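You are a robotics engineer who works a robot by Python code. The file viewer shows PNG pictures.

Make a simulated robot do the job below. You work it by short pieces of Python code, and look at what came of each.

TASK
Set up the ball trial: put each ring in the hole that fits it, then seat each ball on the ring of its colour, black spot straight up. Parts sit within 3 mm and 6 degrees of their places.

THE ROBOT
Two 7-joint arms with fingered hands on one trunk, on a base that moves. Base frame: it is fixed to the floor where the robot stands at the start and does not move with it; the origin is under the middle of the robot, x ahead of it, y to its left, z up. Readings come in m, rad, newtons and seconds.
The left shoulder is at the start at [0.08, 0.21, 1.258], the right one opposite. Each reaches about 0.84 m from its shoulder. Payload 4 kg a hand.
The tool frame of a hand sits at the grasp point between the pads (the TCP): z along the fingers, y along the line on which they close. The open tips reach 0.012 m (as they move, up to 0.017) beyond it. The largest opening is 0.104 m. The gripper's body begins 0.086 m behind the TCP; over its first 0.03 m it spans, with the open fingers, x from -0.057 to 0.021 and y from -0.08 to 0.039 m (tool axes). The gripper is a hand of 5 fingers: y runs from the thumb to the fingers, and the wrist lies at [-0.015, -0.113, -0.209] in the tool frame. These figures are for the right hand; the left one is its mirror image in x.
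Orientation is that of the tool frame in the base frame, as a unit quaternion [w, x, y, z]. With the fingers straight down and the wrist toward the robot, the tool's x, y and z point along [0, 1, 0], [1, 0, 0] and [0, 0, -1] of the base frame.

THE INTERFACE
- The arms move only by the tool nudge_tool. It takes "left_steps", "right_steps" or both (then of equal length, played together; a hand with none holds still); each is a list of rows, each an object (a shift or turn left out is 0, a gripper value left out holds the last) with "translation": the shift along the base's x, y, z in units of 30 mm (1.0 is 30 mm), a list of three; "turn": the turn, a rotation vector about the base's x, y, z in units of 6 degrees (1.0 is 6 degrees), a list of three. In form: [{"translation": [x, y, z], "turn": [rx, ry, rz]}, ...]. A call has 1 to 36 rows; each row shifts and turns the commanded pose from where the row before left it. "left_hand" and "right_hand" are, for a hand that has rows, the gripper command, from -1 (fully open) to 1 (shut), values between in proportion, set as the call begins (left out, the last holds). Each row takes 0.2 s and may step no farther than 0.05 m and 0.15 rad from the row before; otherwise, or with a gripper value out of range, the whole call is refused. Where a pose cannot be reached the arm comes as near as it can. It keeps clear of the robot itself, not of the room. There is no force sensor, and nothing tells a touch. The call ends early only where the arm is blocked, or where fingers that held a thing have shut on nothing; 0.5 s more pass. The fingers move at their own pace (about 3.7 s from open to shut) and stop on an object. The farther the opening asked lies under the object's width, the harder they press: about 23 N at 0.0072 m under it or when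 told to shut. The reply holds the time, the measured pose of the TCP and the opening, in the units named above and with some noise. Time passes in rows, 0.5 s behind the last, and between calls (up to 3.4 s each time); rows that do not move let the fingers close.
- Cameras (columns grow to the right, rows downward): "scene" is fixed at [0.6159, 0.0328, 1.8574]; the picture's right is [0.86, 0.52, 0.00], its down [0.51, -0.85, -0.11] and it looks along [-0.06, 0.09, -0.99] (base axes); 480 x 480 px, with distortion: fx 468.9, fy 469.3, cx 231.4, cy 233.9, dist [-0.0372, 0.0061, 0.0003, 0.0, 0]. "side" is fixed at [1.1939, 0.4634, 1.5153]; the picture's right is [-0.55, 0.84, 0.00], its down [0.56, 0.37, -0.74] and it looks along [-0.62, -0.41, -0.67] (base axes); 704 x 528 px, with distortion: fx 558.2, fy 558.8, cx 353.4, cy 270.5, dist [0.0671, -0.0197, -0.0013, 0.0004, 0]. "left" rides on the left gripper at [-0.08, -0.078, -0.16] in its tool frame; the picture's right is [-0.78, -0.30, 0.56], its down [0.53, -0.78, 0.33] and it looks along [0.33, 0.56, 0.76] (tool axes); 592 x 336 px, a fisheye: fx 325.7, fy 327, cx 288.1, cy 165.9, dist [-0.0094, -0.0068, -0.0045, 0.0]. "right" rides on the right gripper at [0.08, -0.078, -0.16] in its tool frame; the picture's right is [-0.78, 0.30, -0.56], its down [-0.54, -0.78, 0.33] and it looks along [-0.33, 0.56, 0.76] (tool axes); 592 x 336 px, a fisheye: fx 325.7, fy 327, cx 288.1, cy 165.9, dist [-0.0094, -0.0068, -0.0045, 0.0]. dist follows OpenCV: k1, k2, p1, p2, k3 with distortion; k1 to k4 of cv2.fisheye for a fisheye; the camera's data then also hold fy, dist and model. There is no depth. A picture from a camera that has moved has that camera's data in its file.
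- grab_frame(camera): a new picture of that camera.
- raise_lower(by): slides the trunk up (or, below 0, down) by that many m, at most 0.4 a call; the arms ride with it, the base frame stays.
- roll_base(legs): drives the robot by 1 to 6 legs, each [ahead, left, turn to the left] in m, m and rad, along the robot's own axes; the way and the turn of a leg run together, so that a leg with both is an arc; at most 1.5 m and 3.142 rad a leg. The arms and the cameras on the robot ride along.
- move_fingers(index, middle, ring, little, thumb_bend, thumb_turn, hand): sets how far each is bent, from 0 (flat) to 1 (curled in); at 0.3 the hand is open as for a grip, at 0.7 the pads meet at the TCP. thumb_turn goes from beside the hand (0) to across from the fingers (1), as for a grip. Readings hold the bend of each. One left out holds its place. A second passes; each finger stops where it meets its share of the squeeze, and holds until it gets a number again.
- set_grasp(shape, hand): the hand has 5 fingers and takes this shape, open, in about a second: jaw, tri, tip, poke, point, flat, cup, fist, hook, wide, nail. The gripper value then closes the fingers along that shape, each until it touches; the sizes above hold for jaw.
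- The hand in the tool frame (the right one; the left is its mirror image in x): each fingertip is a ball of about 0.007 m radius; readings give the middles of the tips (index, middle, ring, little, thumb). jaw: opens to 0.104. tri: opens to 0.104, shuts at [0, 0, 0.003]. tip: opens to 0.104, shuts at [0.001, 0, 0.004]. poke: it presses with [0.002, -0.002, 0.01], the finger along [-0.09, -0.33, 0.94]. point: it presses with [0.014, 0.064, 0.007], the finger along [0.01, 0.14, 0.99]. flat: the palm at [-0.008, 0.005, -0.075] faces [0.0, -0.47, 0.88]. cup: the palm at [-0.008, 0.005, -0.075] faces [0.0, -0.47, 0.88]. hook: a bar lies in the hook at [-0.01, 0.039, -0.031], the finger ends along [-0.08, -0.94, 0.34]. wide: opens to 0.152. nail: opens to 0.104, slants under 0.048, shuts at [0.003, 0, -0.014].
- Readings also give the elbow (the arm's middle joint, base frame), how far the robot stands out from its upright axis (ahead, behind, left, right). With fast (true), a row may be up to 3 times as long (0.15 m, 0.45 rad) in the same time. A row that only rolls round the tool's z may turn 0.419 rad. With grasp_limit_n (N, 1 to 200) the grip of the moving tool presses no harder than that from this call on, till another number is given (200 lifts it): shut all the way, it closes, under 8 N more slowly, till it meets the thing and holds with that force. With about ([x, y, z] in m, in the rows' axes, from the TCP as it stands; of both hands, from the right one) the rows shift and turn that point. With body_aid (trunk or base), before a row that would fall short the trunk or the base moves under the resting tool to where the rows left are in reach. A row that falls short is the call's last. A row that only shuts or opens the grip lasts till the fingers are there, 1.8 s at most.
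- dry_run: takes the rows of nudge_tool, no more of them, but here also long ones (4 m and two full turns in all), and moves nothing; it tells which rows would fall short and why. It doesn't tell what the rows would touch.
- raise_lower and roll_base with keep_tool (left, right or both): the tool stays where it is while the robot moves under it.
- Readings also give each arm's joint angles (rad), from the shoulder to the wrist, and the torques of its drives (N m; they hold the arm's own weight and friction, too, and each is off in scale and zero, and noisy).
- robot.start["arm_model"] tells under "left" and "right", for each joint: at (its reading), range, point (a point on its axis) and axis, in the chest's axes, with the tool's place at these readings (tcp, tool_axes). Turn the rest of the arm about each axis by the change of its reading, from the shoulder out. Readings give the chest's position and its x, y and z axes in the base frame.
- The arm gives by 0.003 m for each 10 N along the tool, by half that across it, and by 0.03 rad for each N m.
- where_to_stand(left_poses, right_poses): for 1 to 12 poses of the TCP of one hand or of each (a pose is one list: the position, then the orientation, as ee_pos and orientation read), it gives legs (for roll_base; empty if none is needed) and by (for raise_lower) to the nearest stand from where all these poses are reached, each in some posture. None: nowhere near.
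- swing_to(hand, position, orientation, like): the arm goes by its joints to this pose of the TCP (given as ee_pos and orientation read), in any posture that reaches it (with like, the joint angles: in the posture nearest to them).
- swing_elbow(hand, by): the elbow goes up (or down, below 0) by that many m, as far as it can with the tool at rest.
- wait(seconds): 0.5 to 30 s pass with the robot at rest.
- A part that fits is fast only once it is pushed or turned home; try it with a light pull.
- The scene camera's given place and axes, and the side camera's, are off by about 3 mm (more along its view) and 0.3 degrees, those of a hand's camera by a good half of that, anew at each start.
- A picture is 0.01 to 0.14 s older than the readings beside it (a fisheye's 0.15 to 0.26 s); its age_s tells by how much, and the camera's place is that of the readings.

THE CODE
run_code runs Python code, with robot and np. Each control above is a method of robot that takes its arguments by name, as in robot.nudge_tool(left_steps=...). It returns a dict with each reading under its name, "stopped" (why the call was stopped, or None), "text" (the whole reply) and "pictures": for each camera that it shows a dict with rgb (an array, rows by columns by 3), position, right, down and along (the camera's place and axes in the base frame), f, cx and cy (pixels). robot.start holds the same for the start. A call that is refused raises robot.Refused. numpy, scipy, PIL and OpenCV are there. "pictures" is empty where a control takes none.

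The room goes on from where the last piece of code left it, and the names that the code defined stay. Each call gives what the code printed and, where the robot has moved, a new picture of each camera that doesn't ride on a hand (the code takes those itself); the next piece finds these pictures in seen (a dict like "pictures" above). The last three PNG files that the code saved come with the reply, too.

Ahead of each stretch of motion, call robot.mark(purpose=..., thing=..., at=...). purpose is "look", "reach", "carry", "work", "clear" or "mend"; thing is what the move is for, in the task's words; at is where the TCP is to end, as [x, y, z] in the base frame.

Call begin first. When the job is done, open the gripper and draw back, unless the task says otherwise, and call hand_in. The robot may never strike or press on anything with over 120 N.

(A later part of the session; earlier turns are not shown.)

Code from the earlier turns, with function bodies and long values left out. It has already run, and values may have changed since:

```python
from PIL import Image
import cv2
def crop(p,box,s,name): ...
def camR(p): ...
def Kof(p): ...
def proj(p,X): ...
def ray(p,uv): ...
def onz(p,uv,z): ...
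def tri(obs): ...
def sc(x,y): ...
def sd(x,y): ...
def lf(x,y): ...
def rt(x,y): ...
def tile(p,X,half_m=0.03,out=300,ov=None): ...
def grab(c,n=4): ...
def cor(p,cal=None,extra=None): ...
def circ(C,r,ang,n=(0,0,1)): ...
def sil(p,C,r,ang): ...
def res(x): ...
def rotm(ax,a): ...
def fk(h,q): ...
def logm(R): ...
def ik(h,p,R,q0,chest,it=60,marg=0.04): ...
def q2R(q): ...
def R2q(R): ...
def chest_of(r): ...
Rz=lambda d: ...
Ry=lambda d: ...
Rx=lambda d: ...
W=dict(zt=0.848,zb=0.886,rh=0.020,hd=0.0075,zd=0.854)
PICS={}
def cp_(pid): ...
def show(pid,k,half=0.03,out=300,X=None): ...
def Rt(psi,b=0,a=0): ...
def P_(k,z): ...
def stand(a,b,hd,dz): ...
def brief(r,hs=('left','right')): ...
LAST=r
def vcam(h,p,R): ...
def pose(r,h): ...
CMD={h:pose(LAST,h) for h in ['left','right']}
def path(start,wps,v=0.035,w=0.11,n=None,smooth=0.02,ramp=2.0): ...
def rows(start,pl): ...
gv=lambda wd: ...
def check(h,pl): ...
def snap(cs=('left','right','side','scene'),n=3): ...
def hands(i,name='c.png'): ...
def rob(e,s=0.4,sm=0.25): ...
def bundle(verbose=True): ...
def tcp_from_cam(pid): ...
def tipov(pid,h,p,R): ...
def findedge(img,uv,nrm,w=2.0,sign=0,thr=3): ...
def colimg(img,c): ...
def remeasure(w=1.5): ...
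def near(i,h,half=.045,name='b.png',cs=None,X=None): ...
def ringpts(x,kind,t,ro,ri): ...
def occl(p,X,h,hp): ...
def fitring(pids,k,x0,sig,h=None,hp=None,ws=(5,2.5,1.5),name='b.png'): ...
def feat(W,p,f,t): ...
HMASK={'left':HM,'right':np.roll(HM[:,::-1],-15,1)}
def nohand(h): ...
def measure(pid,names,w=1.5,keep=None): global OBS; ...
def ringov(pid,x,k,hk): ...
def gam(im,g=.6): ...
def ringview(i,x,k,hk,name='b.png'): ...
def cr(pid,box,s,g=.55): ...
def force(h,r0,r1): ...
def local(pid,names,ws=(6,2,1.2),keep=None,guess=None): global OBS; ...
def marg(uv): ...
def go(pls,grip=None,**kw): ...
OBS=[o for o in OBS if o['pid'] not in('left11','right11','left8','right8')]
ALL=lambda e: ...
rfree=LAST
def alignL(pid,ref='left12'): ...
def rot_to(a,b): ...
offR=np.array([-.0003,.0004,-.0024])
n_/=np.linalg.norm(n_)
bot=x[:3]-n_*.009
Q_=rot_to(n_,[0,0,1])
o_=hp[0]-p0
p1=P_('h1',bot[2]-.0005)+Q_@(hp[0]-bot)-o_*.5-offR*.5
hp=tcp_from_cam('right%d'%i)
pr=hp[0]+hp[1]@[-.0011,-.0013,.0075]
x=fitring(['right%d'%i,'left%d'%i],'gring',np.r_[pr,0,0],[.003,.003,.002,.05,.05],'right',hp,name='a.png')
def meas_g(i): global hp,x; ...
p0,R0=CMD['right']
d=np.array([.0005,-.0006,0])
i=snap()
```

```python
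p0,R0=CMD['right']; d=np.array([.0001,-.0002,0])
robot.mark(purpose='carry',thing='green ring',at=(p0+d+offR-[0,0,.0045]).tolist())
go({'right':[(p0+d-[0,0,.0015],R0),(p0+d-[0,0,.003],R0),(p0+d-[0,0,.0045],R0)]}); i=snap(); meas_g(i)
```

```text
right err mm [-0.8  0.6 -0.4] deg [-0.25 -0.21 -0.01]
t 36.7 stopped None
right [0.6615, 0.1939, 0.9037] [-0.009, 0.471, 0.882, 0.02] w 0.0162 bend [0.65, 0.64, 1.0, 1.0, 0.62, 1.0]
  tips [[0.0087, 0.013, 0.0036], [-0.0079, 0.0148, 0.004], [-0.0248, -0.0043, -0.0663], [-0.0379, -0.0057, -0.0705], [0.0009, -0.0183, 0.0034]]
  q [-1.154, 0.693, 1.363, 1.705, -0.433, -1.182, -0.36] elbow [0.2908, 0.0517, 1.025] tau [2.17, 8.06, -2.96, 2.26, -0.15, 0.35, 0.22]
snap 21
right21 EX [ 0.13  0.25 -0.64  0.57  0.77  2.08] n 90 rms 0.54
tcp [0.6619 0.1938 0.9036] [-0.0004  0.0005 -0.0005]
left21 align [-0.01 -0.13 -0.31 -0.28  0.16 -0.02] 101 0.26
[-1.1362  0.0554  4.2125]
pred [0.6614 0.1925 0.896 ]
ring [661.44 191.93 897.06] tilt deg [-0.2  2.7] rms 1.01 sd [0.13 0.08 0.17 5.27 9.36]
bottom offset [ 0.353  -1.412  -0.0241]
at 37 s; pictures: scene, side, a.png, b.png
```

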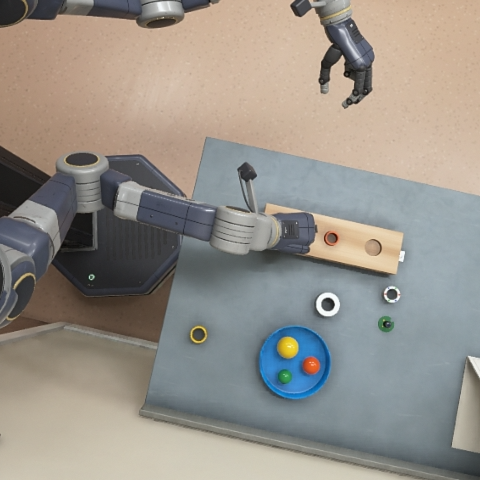

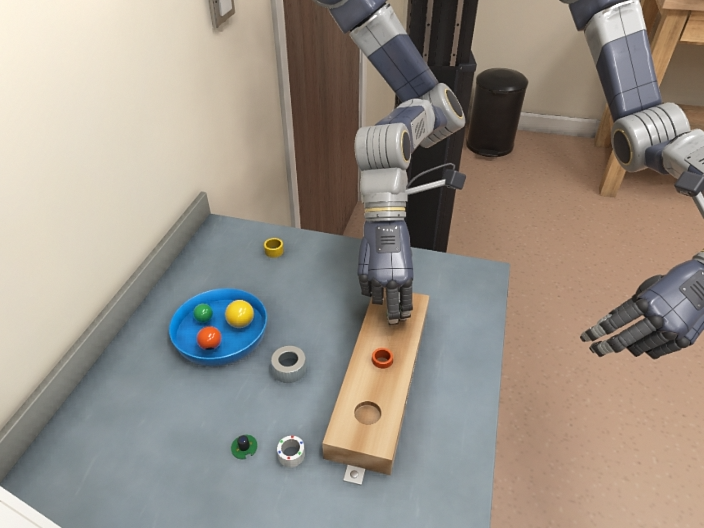

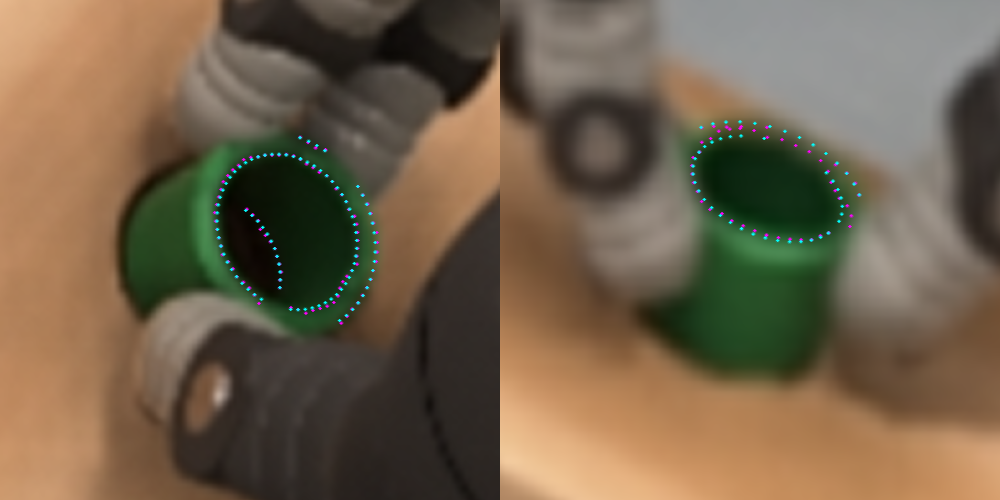

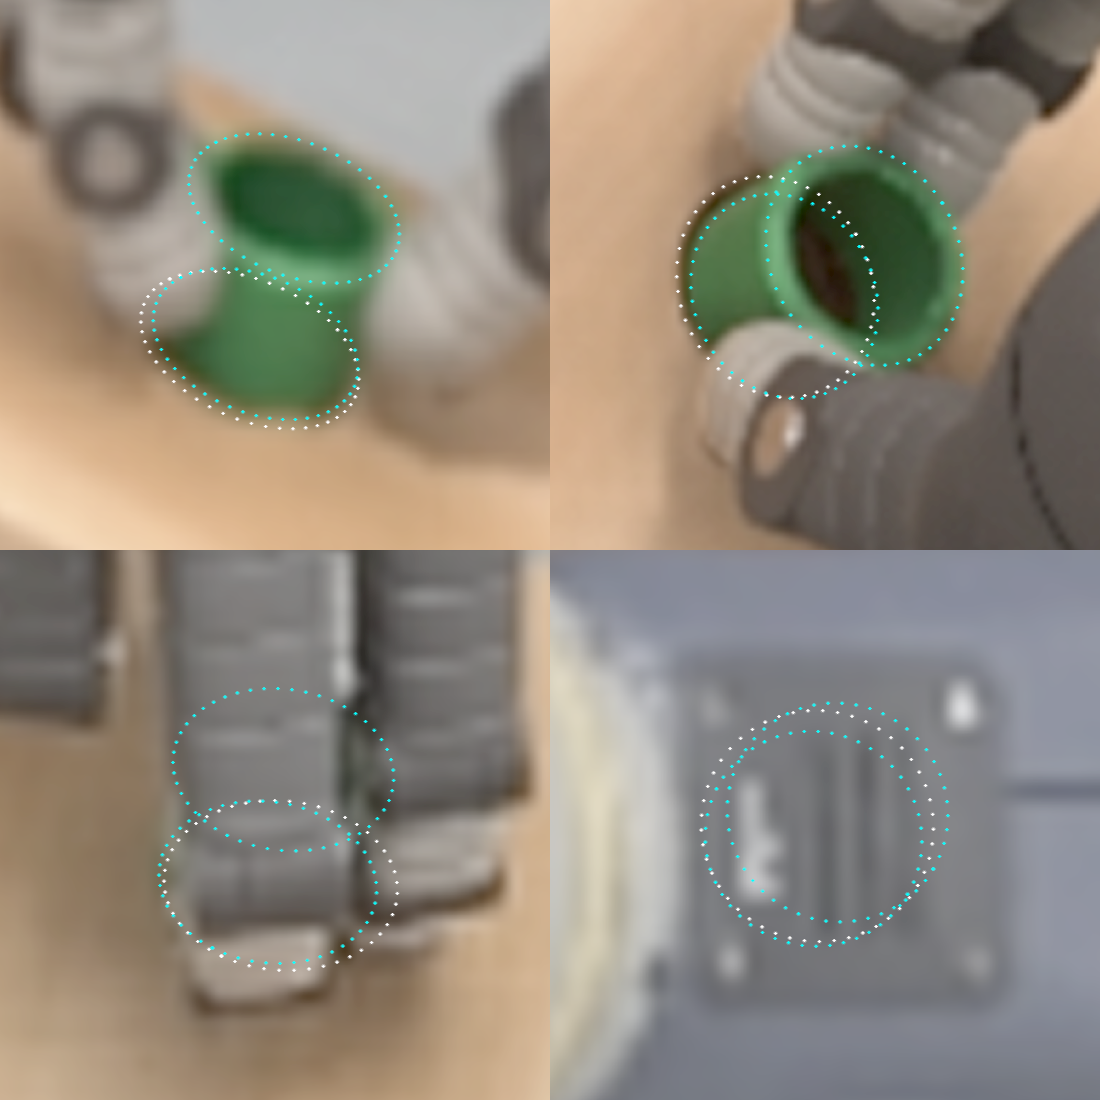

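```python
hp20=tcp_from_cam('right20'); x20=np.r_[.66113,.19245,.89746,np.radians(1.4),np.radians(-2.5)]
n20=np.r_[x20[3:],1]; n20/=np.linalg.norm(n20); bot20=x20[:3]-.009*n20; R0=CMD['right'][1]
offR=np.array([-.0004,.0004,-.0026]); ex=R0[:,0]*[1,1,0]; ex/=np.linalg.norm(ex)
def rockpose(e,z,tilt):
    Q_=rot_to(n20,ex*np.sin(np.radians(tilt))+[0,0,np.cos(np.radians(tilt))])
    return (P_('h1',W['zb']+z)+ex*e+Q_@(hp20[0]-bot20)-offR,Q_@R0)
pl=[rockpose(-.0008,.0004,1),rockpose(-.0009,.0004,5),rockpose(-.0008,.0003,9),rockpose(.0003,0,9),rockpose(.0015,-.0004,9),rockpose(.0015,-.0012,6),rockpose(.0014,-.0021,3),rockpose(.0009,-.003,0)]
print([((p-CMD['right'][0])*1000).round(1).tolist() for p,_ in pl])
robot.mark(purpose='mend',thing='green ring',at=(pl[-1][0]+offR).tolist())
go({'right':pl}); i=snap(); meas_g(i)
```

```text
[[-0.5, 0.5, 3.5], [-1.1, 1.4, 3.3], [-1.8, 2.4, 3.0], [-2.4, 3.3, 2.7], [-3.1, 4.3, 2.3], [-2.6, 3.6, 1.7], [-2.1, 2.8, 0.9], [-1.3, 1.7, 0.1]]
right err mm [-1.9  0.4  0.2] deg [-0.04 -0.18 -0.14]
t 38.6 stopped None
right [0.6591, 0.1954, 0.9044] [0.011, 0.472, 0.882, 0.008] w 0.0167 bend [0.65, 0.63, 1.0, 1.0, 0.62, 1.0]
  tips [[0.0087, 0.013, 0.0036], [-0.009, 0.0159, 0.0044], [-0.0248, -0.0043, -0.0663], [-0.0379, -0.0057, -0.0705], [0.0006, -0.0168, 0.0023]]
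  q [-1.175, 0.696, 1.349, 1.696, -0.501, -1.164, -0.333] elbow [0.2859, 0.0528, 1.0274] tau [1.6, 8.72, -2.92, 1.87, 0.04, -0.23, 0.16]
snap 22
right22 EX [-0.36  0.51 -1.51 -0.49 -7.26 14.28] n 84 rms 1.09
tcp [0.6604 0.194  0.905 ] [-0.0005 -0.001   0.0007]
left22 align [-0.07 -0.23 -0.09 -0.16  0.24 -0.09] 102 0.23
[1.4725 0.5306 3.8504]
pred [0.6603 0.1923 0.8975]
ring [663.01 190.97 896.39] tilt deg [-0.4  7.7] rms 1.13 sd [ 0.2   0.13  0.26  5.43 11.48]
bottom offset [ 1.9467 -3.1634 -0.6998]
at 39 s; pictures: scene, side, a.png, b.png
```

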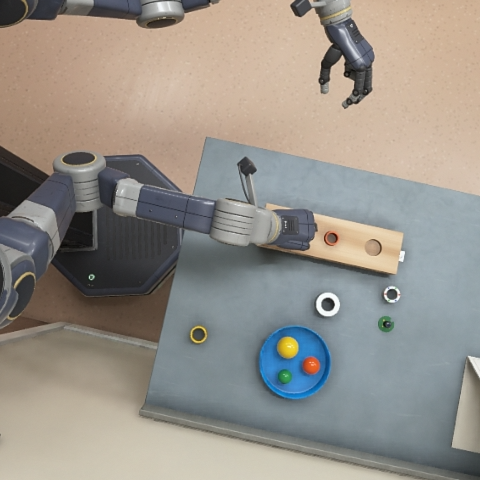

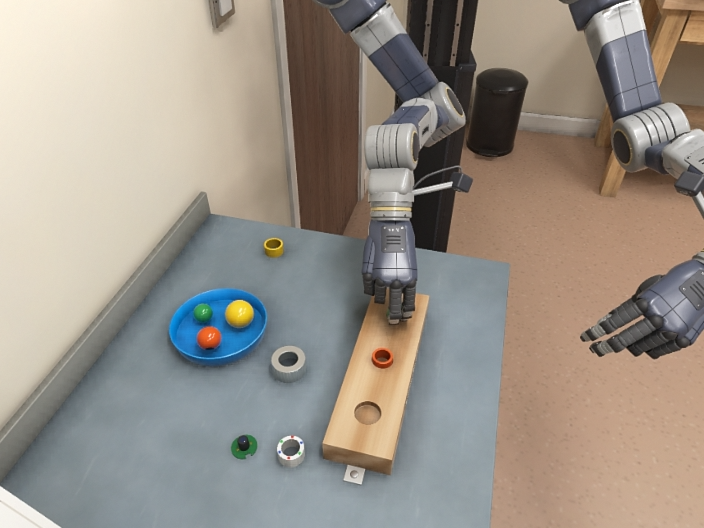

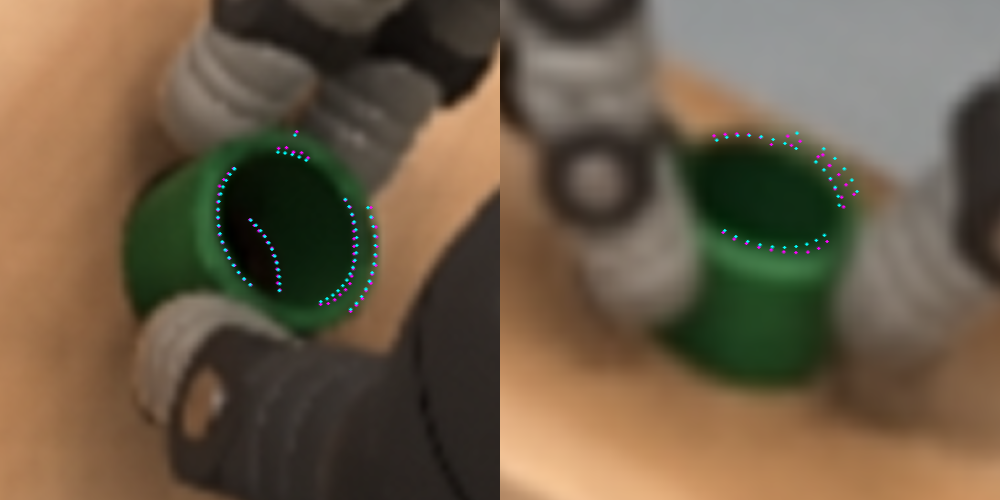

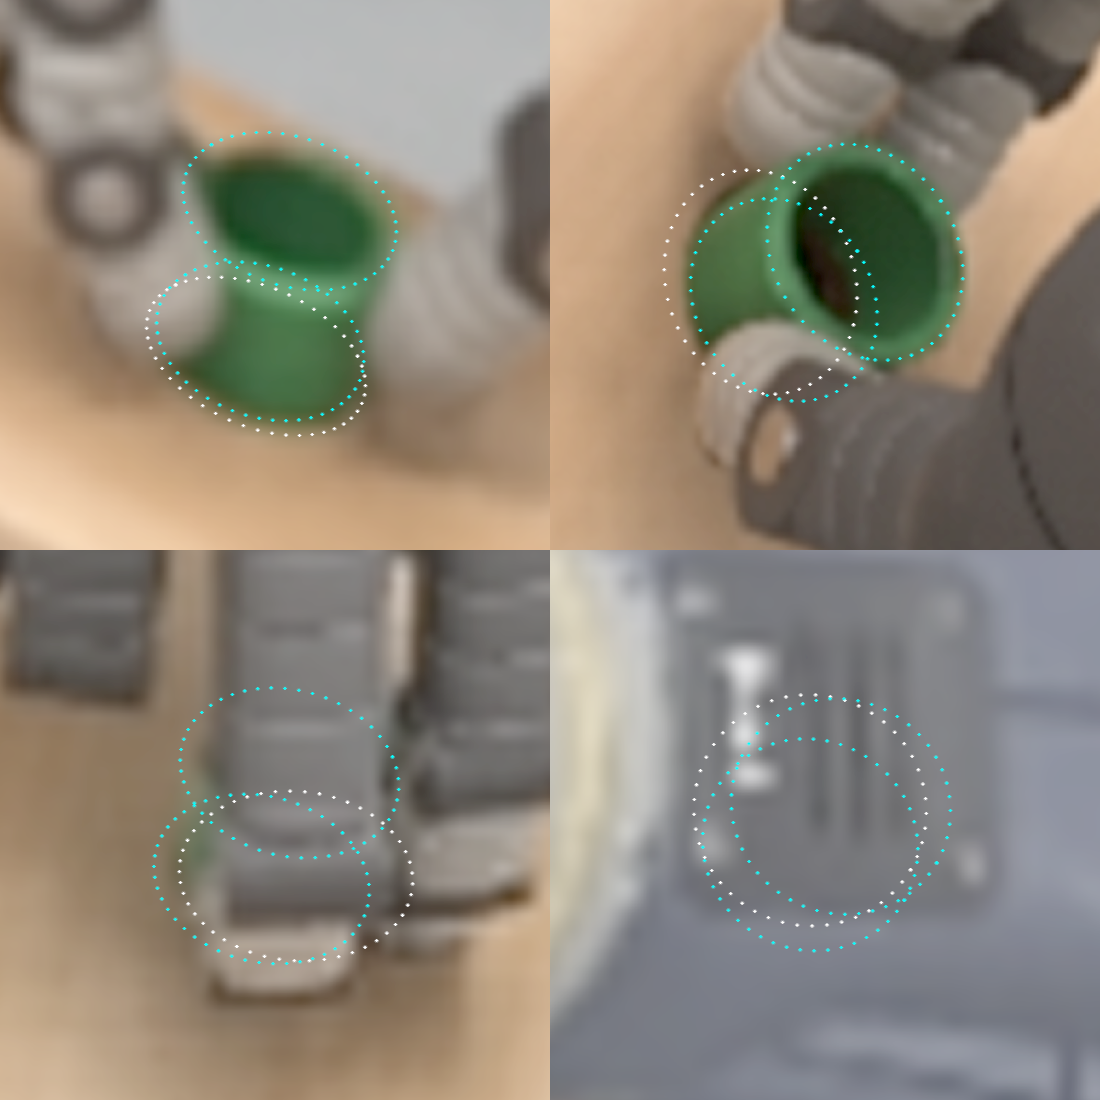

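```python
_measure2=measure
def measure(pid,names,w=1.5,keep=None):
    global OBS
    _measure2(pid,[k for k in names if k[0]!='c'],w,keep)
    cam=PICS[pid]['cam']
    if keep is None and cam in HMASK and int(pid[len(cam):])>4: keep=nohand(cam)
    p=cp_(pid); img=PICS[pid]['rgbf'].astype(np.float32)[...,0]
    for k in names:
        if k[0]=='c':
            OBS=[o for o in OBS if not(o['pid']==pid and o['f'][1]==k)]; f=('line',k); t=np.linspace(.06,.94,24)
            uv=proj(p,feat(W,p,f,t)); tg=proj(p,feat(W,p,f,t+1e-3))-uv; tg/=np.linalg.norm(tg,axis=1,keepdims=True); nr=np.c_[tg[:,1],-tg[:,0]]
            e,ok=findedge(img,uv,nr,w,1,4)
            if keep is not None: ok&=keep(e)
            if ok.sum()>=5: OBS.append(dict(pid=pid,f=f,t=t[ok],uv=e[ok],n=nr[ok]))
meas_g(22)
def whole(pid,name='c.png',s=2.5):
    im=cv2.resize(PICS[pid]['rgb'],None,fx=s,fy=s,interpolation=cv2.INTER_CUBIC); p=cp_(pid)
    for o in OBS:
        if o['pid']==pid:
            for pts,col in [(o['uv'],(255,0,255)),(proj(p,feat(W,p,o['f'],o['t'])),(0,255,255))]:
                for q in pts: cv2.circle(im,tuple(int(v) for v in np.round(((q+.5)*s-.5)*16)),20,col,-1,cv2.LINE_AA,4)
    Image.fromarray(im).save(name)
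whole('right22')
Image.fromarray(np.vstack([np.hstack([cr('right%d'%j,(240,195,310,265),8,.7) for j in js]) for js in [(15,17,18),(20,21,22)]])).save('a.png')
```

```text
right22 EX [-0.35  0.48 -1.49 -0.48 -7.18 13.93] n 84 rms 1.07
tcp [0.6605 0.194  0.9049] [-0.0005 -0.001   0.0007]
left22 align [-0.07 -0.23 -0.09 -0.16  0.24 -0.09] 102 0.23
[1.4725 0.5306 3.8504]
pred [0.6603 0.1923 0.8974]
ring [662.97 191.01 896.43] tilt deg [-0.3  7.7] rms 1.13 sd [ 0.19  0.13  0.26  5.47 11.48]
bottom offset [ 1.9077 -3.1212 -0.663 ]
at 39 s; pictures: b.png, c.png, a.png
```

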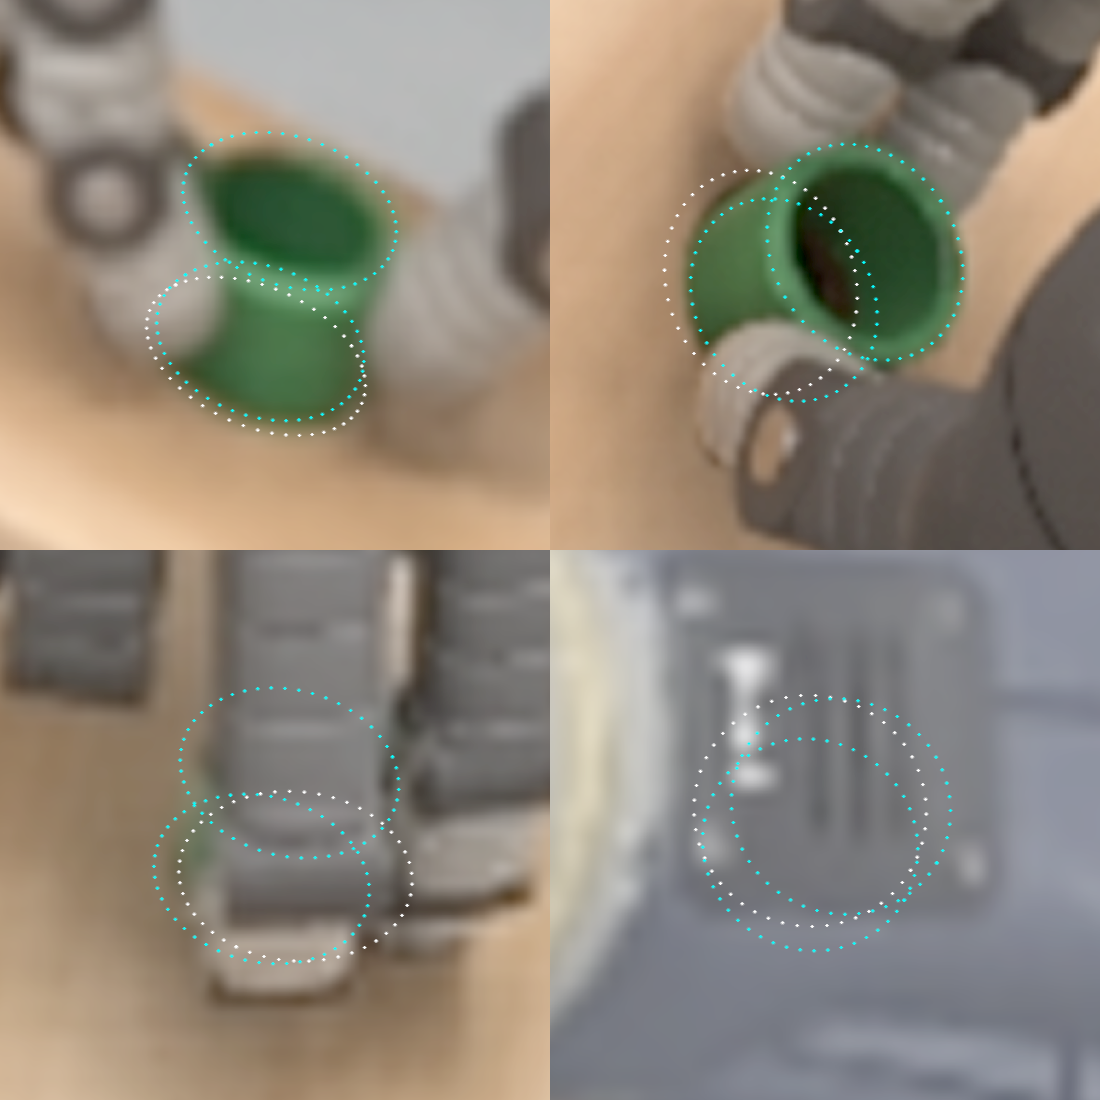

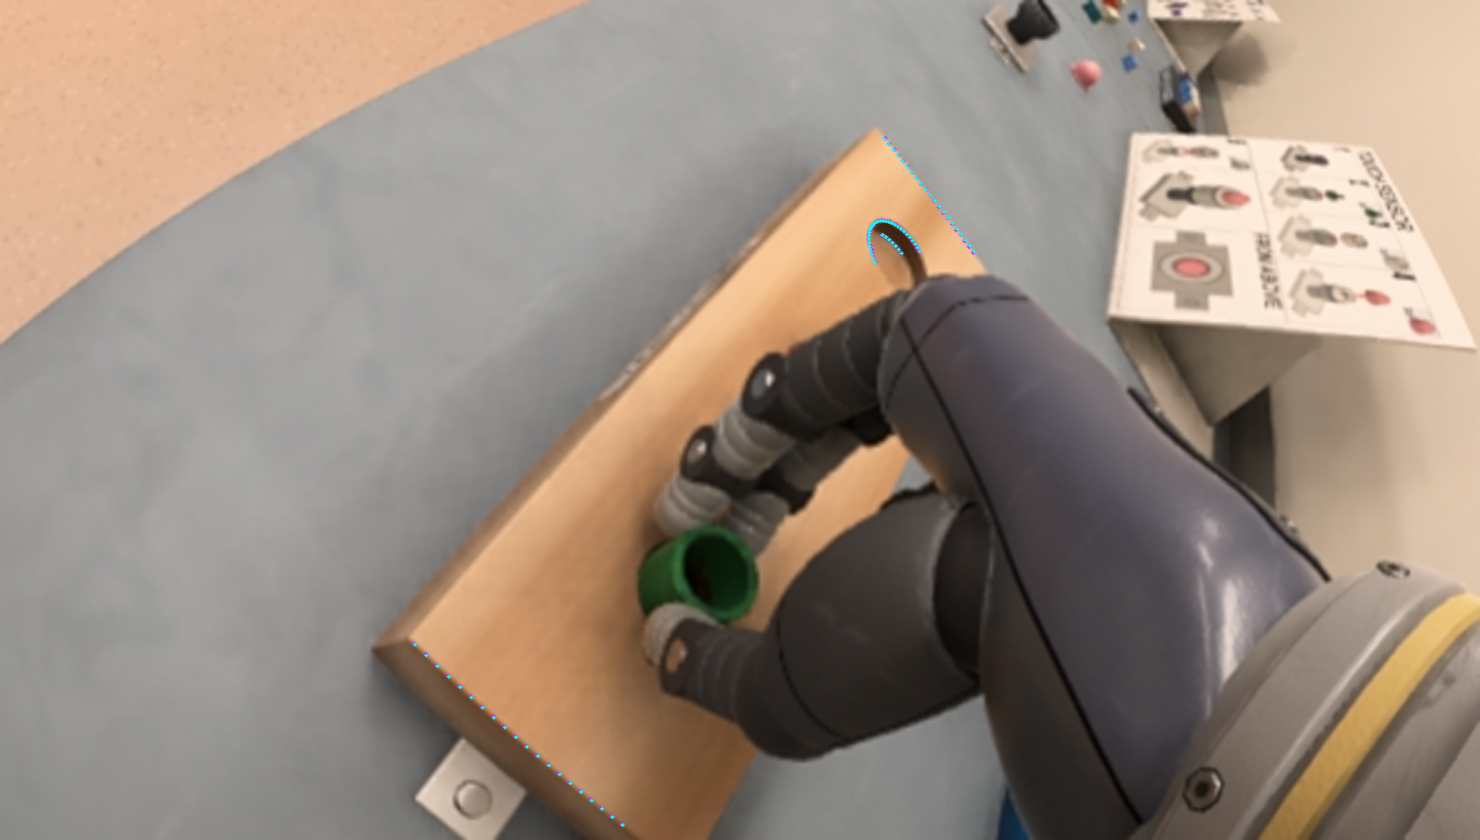

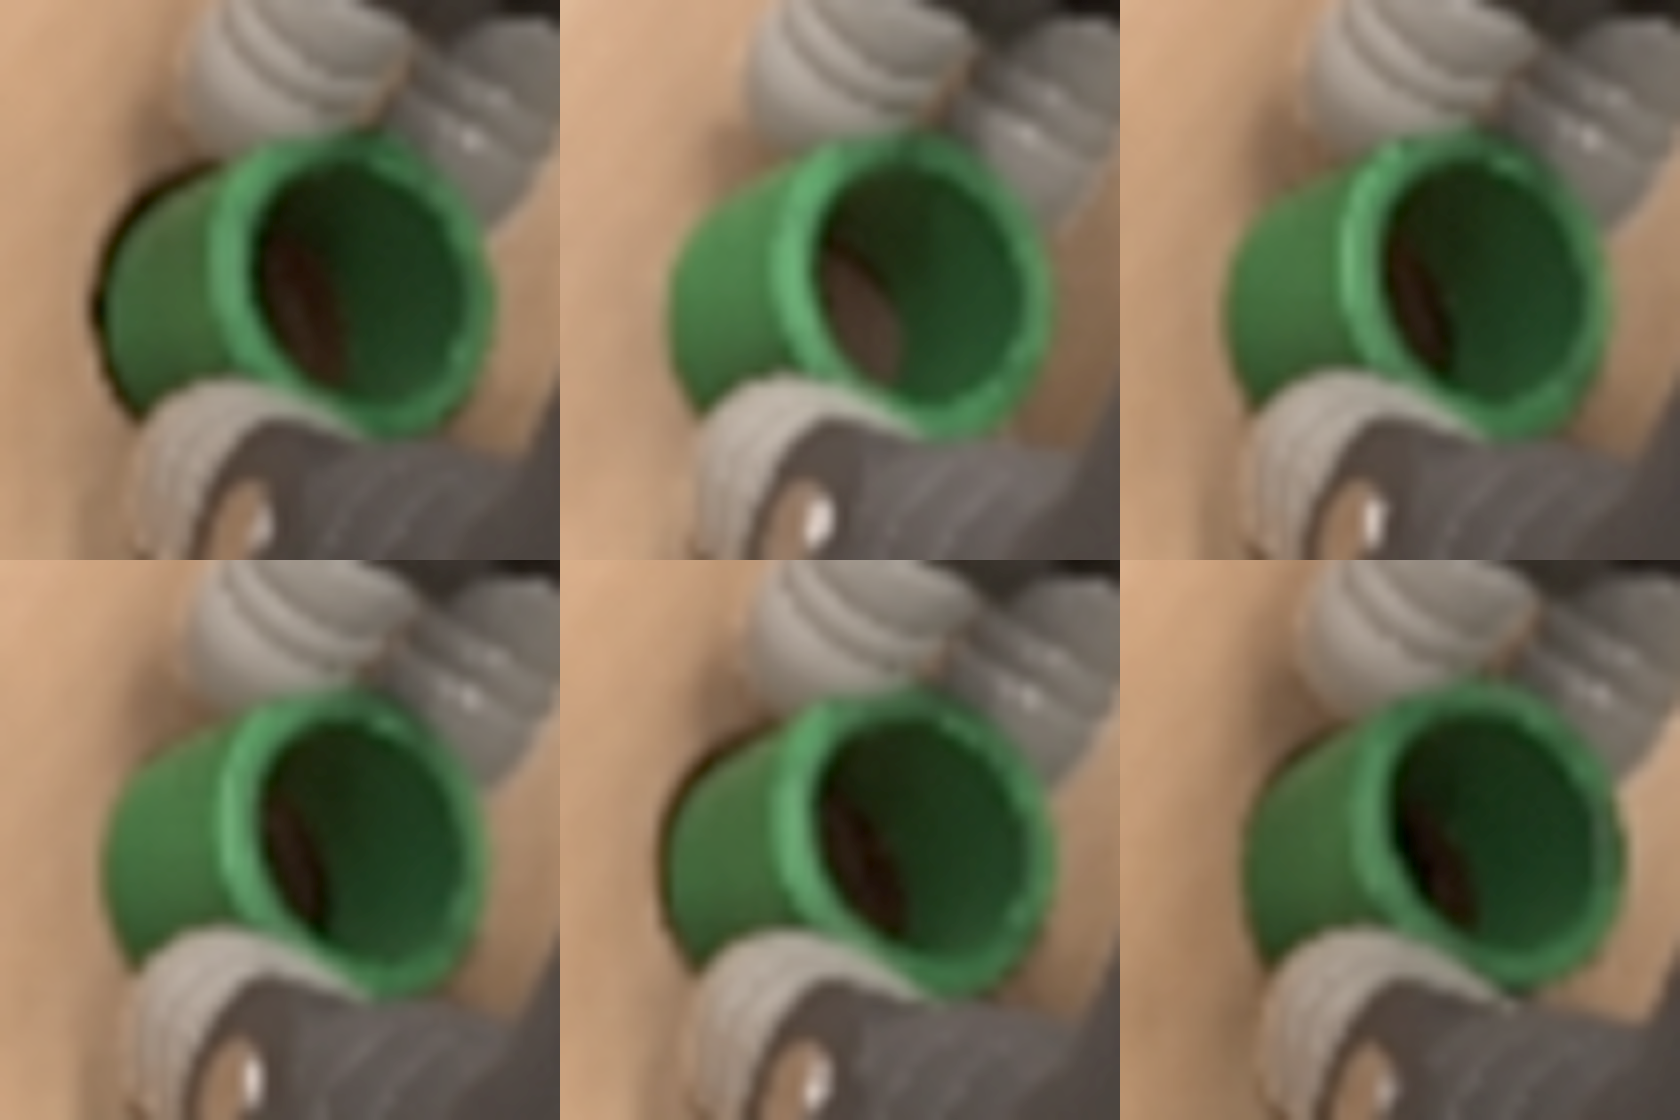

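```python
i=snap(n=8); print(np.abs(PICS['right23']['rgbf']-PICS['right22']['rgbf']).mean(),PICS['right23']['position'],PICS['right22']['position'])
BL=['c1c2','c2c3','c3c4','c4c1']
for j in list(range(14,24)): local('right%d'%j,BL+['h3'])
OBS=[o for o in OBS if o['pid'] not in ['right%d'%j for j in (15,16,18,19,21,22)]+['left13']]
measure('left12',['c4c1'],1.5); measure('left4',['c4c1'],1.5); measure('left5',['c4c1'],1.5); bundle(); bundle(False)
XG={}
for j in list(range(14,24)):
    if j in (15,16,18,19,21,22): local('right%d'%j,BL+['h3'])
    hp=tcp_from_cam('right%d'%j); alignL('left%d'%j); pr=hp[0]+hp[1]@[-.0011,-.0013,.0075]
    x=fitring(['right%d'%j,'left%d'%j],'gring',np.r_[pr,0,0],[.003,.003,.002,.1,.1],'right',hp,name='a.png'); XG[j]=x
    print(j,'tcp',hp[0]*1000,'bottom offset',1000*(x[:3]-.009*np.r_[x[3:],1]-P_('h1',W['zb'])))
OBS=[o for o in OBS if o['pid'] not in ['right%d'%j for j in (15,16,18,19,21,22)]]
ringview(23,x,'gring','h1'); whole('right23')
```

```text
snap 23
4.382679554554555 [0.5468 0.2177 1.0601] [0.5468 0.2177 1.0601]
right14 EX [-2.23 -0.1  -0.31  1.85  0.84 -1.08] n 111 rms 0.61
right15 EX [ 0.53  0.26 -1.33 -0.14 -1.37  0.65] n 117 rms 0.58
right16 EX [-0.46  0.04 -0.3   0.1  -0.17  0.03] n 114 rms 0.57
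right17 EX [-2.92 -1.44  0.15  5.13 -0.34  0.58] n 114 rms 0.77
right18 EX [ 0.17 -0.68  1.73  4.07  0.79 -0.33] n 110 rms 0.7
right19 EX [-0.45 -1.02  0.12  0.57  0.48 -0.04] n 111 rms 0.52
right20 EX [-0.9  -1.86  0.06  1.11 -0.06 -1.1 ] n 112 rms 0.62
right21 EX [-0.1   0.25 -0.48  0.64 -0.14  0.04] n 115 rms 0.61
right22 EX [ -3.18  -0.76  -0.5    0.68 -13.61   1.46] n 107 rms 1.15
right23 EX [ -3.18  -0.75  -0.49   0.64 -13.6    1.45] n 107 rms 1.15
rms 0.488931285991664
scene [ 0.3231  0.1804 -2.0831  4.447  -1.9531 -1.3042] [1.5 1.5 1.3 1.5 1.5 1. ]
side [ 0.5924  0.0681 -1.3752  1.2943 -1.8005  2.3692] [1.  1.  1.2 0.8 0.9 0.8]
left [ 0.5744 -0.7684 -2.3407  0.4143  0.2668 -1.0695] [0.7 0.6 0.8 0.9 0.9 0.9]
right [-1.1418 -2.1187 -0.6924  2.5265 -2.1431 -1.3248] [0.7 0.7 0.9 1.  0.8 0.9]
zt 851.67; zb 888.01; rh 17.73; hd 8.30; zd 854.00; h1x 661.33; h1y 192.51; h1r 12.70; h2x 746.49; h2y 221.29; h2r 14.97; h3x 831.68; h3y 250.07; h3r 17.65; gringx 635.36; gringy -12.14; gringr 11.88; rringx 624.04; rringy 309.96; rringr 14.31; yringx 611.87; yringy -91.51; yringr 16.92; gringi 9.28; rringi 10.93; yringi 13.39; gballx 808.67; gbally -72.88; gballz 870.52; gballr 14.38; rballx 843.92; rbally -24.85; rballz 874.24; rballr 17.20; yballx 783.36; ybally -18.35; yballz 876.94; yballr 22.03; Rringx 711.41; Rringy 293.09; Rringr 14.40; Rringi 11.09; Gx 811.12; Gy 100.78; Gz 875.48; Gr 24.60; Gi 13.87; Qx 918.31; Qy 188.78; Qz 869.00; Qr 17.14; Qi 11.34
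right14 [-1.08  0.42 -0.19  1.26  2.06 -0.84]
right17 [-1.66 -0.35  0.39  2.43  1.32 -0.36]
right20 [-0.12 -1.05  0.39 -0.34 -0.   -1.02]
right23 [ 0.03 -0.46 -1.3   0.5  -4.96 -1.04]
left14 align [-0.07 -0.2   0.08 -0.12 -0.01  0.1 ] 102 0.21
ring [661.   192.66 901.19] tilt deg [ 0.3 -2.3] rms 1.14 sd [0.13 0.07 0.17 5.53 6.63]
14 tcp [661.8507 193.9273 909.0839] bottom offset [-0.384   0.5096  4.1853]
right15 EX [ 1.55  0.84 -1.16 -0.82 -0.5   1.06] n 117 rms 0.52
left15 align [-0.    0.08 -0.8  -0.45  0.19 -0.02] 102 0.26
ring [662.1  191.75 896.91] tilt deg [-1.7  4.4] rms 0.96 sd [ 0.16  0.1   0.21  6.32 10.39]
15 tcp [662.6363 193.4848 903.8499] bottom offset [ 1.0382 -1.4355 -0.0974]
right16 EX [ 0.48  0.64 -0.04 -0.56  0.31  0.88] n 114 rms 0.48
left16 align [-0.15 -0.12 -0.36 -0.36  0.13 -0.16] 102 0.25
ring [662.03 192.56 896.22] tilt deg [-3.9  9.8] rms 0.95 sd [ 0.14  0.1   0.18  6.58 11.17]
16 tcp [661.9765 194.8057 903.1667] bottom offset [ 1.3094 -1.4809 -0.79  ]
left17 align [-0.01 -0.31 -0.03 -0.1   0.1   0.02] 104 0.21
ring [660.88 193.06 898.31] tilt deg [ 4.6 -6.8] rms 0.89 sd [0.1  0.07 0.15 6.6  8.37]
17 tcp [661.9664 193.3822 905.9493] bottom offset [-1.1831  1.6207  1.3017]
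right18 EX [1.15 0.09 2.04 2.8  1.45 0.22] n 110 rms 0.6
left18 align [ 0.09 -0.24 -0.31 -0.24  0.09 -0.02] 102 0.25
ring [660.88 193.21 897.86] tilt deg [ 2.1 -1.2] rms 0.85 sd [0.11 0.06 0.14 5.14 6.58]
18 tcp [661.9411 194.265  904.5129] bottom offset [-0.7904  0.9006  0.8471]
right19 EX [ 0.4  -0.4   0.38 -0.22  0.79  0.74] n 110 rms 0.42
left19 align [-0.2  -0.04  0.21 -0.12 -0.13  0.53] 102 0.15
ring [660.82 193.14 897.97] tilt deg [ 2. -2.] rms 0.9 sd [0.11 0.06 0.15 5.01 6.85]
19 tcp [661.7129 194.0086 904.8655] bottom offset [-0.8262  0.9523  0.961 ]
left20 align [-0.12 -0.26 -0.11 -0.08  0.08 -0.03] 103 0.22
ring [660.7  192.97 897.97] tilt deg [ 2.  -2.2] rms 1.07 sd [0.12 0.07 0.15 5.64 7.63]
20 tcp [661.6283 193.8296 904.9561] bottom offset [-0.9403  0.8118  0.9603]
right21 EX [ 0.82  0.92 -0.24 -0.32  0.36  0.66] n 114 rms 0.5
left21 align [-0.01 -0.13 -0.31 -0.28  0.16 -0.02] 101 0.26
ring [661.54 191.68 897.16] tilt deg [0.3 3. ] rms 0.97 sd [0.14 0.08 0.18 5.54 9.53]
21 tcp [662.4688 193.0149 903.4633] bottom offset [ 0.1668 -1.3034  0.1455]
right22 EX [ -1.52  -0.33  -0.65   0.42 -10.6    1.81] n 107 rms 0.91
left22 align [-0.07 -0.23 -0.09 -0.16  0.24 -0.09] 102 0.23
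ring [661.04 193.2  897.77] tilt deg [-0.1  6. ] rms 1.09 sd [ 0.15  0.1   0.2   5.26 10.03]
22 tcp [660.6066 195.0856 904.0318] bottom offset [-0.2874 -0.2362  0.7593]
left23 align [-0.08 -0.25 -0.11 -0.12  0.24 -0.11] 102 0.23
ring [661.39 192.89 897.66] tilt deg [0.4 6.3] rms 1.09 sd [0.16 0.1  0.2  5.29 9.76]
23 tcp [660.4449 194.9909 904.7759] bottom offset [-0.0048 -0.6048  0.6544]
at 39 s; pictures: a.png, b.png, c.png
```

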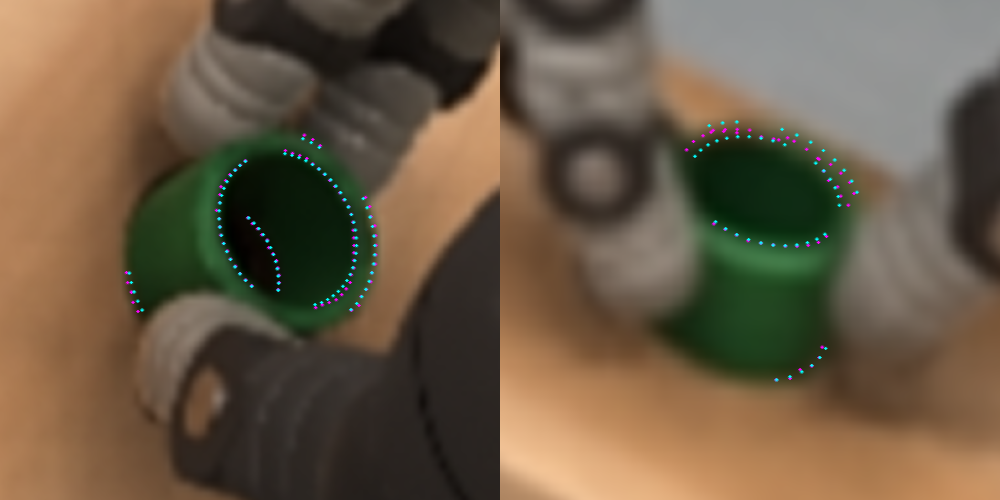

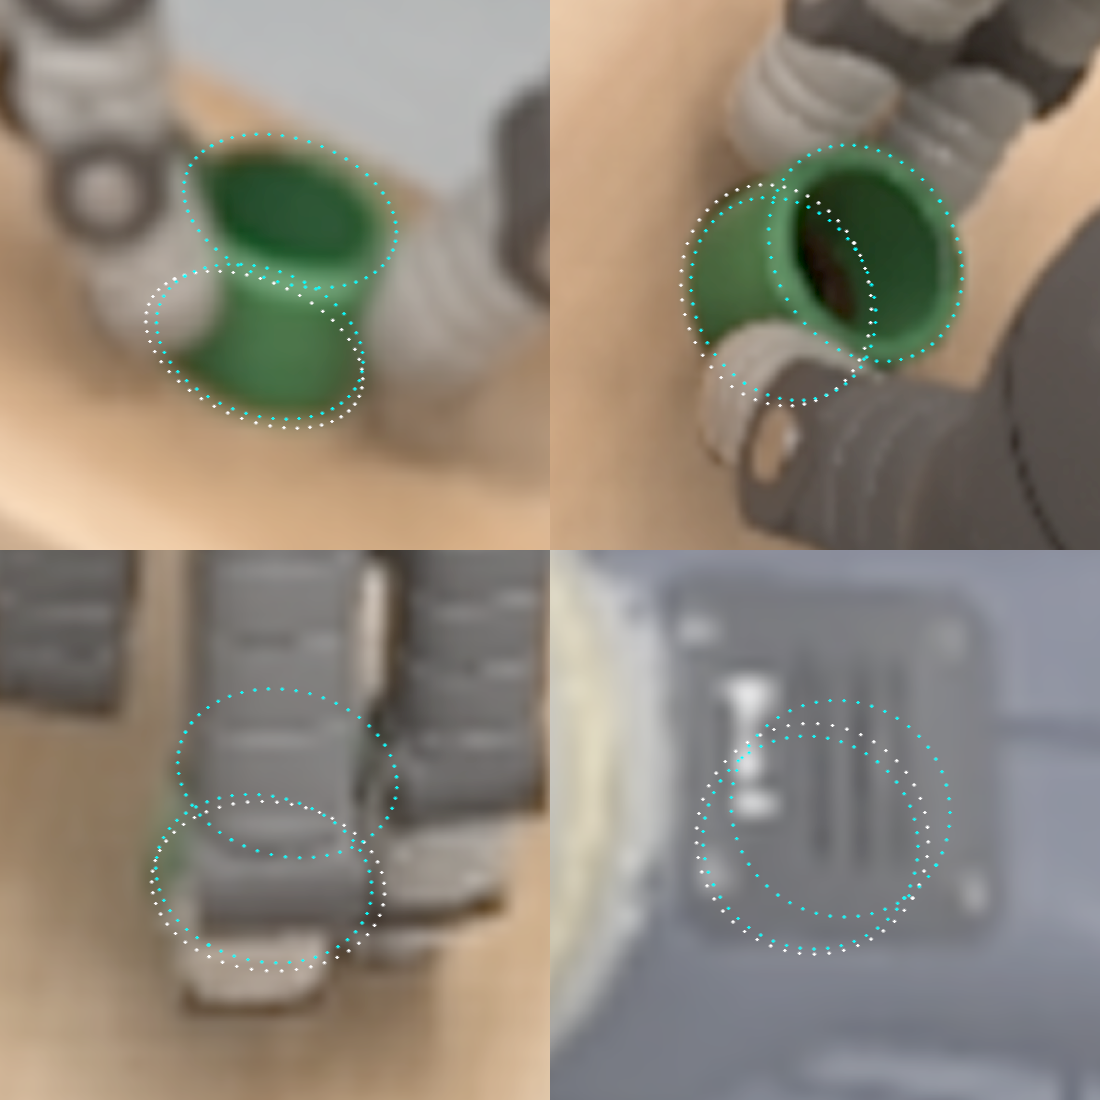

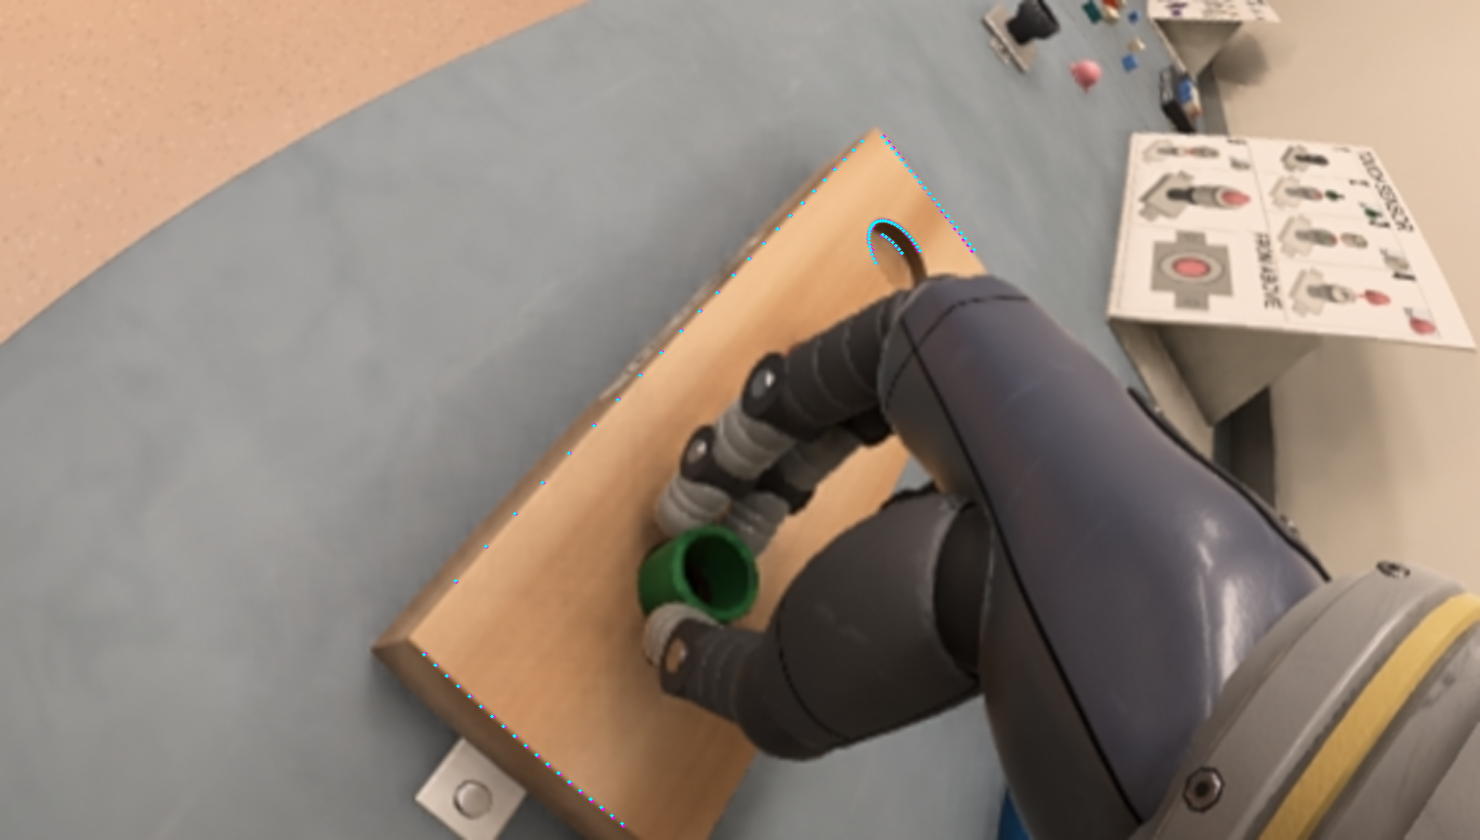

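```python
OBS=[o for o in OBS if o['pid'] not in ['right17','right20','right23']]; bundle(); W['rh']=.018
def settle():
    global LAST
    LAST=robot.wait(seconds=.5); brief(LAST,['right'])
def meas_g(i):
    global hp,x
    local('right%d'%i,BL+['h3']); hp=tcp_from_cam('right%d'%i); print('tcp',hp[0],hp[0]-CMD['right'][0]); alignL('left%d'%i)
    print(force('right',rfree,LAST))
    pr=hp[0]+hp[1]@[-.0011,-.0013,.0075]; print('pred',pr)
    x=fitring(['right%d'%i,'left%d'%i],'gring',np.r_[pr,0,0],[.003,.003,.002,.1,.1],'right',hp,name='a.png'); ringview(i,x,'gring','h1')
    print('bottom offset',1000*(x[:3]-.009*np.r_[x[3:],1]-P_('h1',W['zb'])))
settle(); i=snap(n=6); meas_g(i)
```

```text
rms 0.48651689079515564
scene [ 0.4914  0.0966 -2.9711  4.1972 -1.7237 -1.2654] [1.5 1.5 1.4 1.5 1.5 1. ]
side [ 0.9849 -0.0355 -2.0972  1.2355 -1.6604  2.4065] [1.  1.  1.3 0.8 0.9 0.8]
left [ 0.1713 -0.6832 -2.5896  0.5835  0.201  -1.2028] [0.7 0.7 0.9 0.9 0.9 1. ]
right [-0.7145 -1.8941 -0.9973  1.7211 -1.0025 -1.4213] [0.7 0.7 0.9 1.  0.9 1. ]
zt 851.84; zb 888.20; rh 17.75; hd 8.31; zd 854.00; h1x 661.20; h1y 192.82; h1r 12.70; h2x 746.42; h2y 221.62; h2r 14.98; h3x 831.64; h3y 250.40; h3r 17.69; gringx 635.22; gringy -12.05; gringr 11.89; rringx 623.88; rringy 310.33; rringr 14.32; yringx 611.71; yringy -91.45; yringr 16.93; gringi 9.28; rringi 10.94; yringi 13.40; gballx 808.64; gbally -72.77; gballz 870.66; gballr 14.39; rballx 843.90; rbally -24.70; rballz 874.40; rballr 17.21; yballx 783.31; ybally -18.21; yballz 877.11; yballr 22.04; Rringx 711.31; Rringy 293.47; Rringr 14.41; Rringi 11.10; Gx 811.08; Gy 101.01; Gz 875.64; Gr 24.61; Gi 13.88; Qx 918.32; Qy 189.09; Qz 869.16; Qr 17.15; Qi 11.34
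left12 [-0.38  1.4  -0.43 -0.82  0.62 -0.11]
right12 [ 0.54  0.16 -1.04  0.11 -0.93 -0.28]
right13 [-0.6  -0.44 -0.11 -0.94  1.16  0.6 ]
right14 [-1.5  -0.   -0.29  1.54  1.59 -1.47]
t 39.1 stopped None
right [0.6589, 0.1952, 0.9046] [0.011, 0.472, 0.882, 0.008] w 0.0167 bend [0.65, 0.63, 1.0, 1.0, 0.62, 1.0]
  tips [[0.0087, 0.013, 0.0036], [-0.009, 0.0159, 0.0044], [-0.0248, -0.0043, -0.0663], [-0.0379, -0.0057, -0.0705], [0.0006, -0.0168, 0.0023]]
  q [-1.176, 0.696, 1.349, 1.7, -0.499, -1.166, -0.333] elbow [0.2859, 0.0528, 1.0274] tau [0.88, 7.82, -2.59, 1.98, -0.01, -0.3, 0.2]
snap 24
right24 EX [ 0.26 -0.68  0.67  1.85 -0.49 -1.62] n 110 rms 0.48
tcp [0.661  0.1952 0.9032] [ 0.      0.0002 -0.001 ]
left24 align [-0.14 -0.06 -0.01 -0.11 -0.09  0.19] 104 0.19
[2.1877 0.5743 4.4635]
pred [0.6607 0.1936 0.8957]
ring [661.29 193.23 897.22] tilt deg [1.7 6. ] rms 1.04 sd [ 0.16  0.1   0.2   5.11 10.54]
bottom offset [-0.1838 -0.5356  0.0213]
at 39 s; pictures: scene, side, a.png, b.png
```

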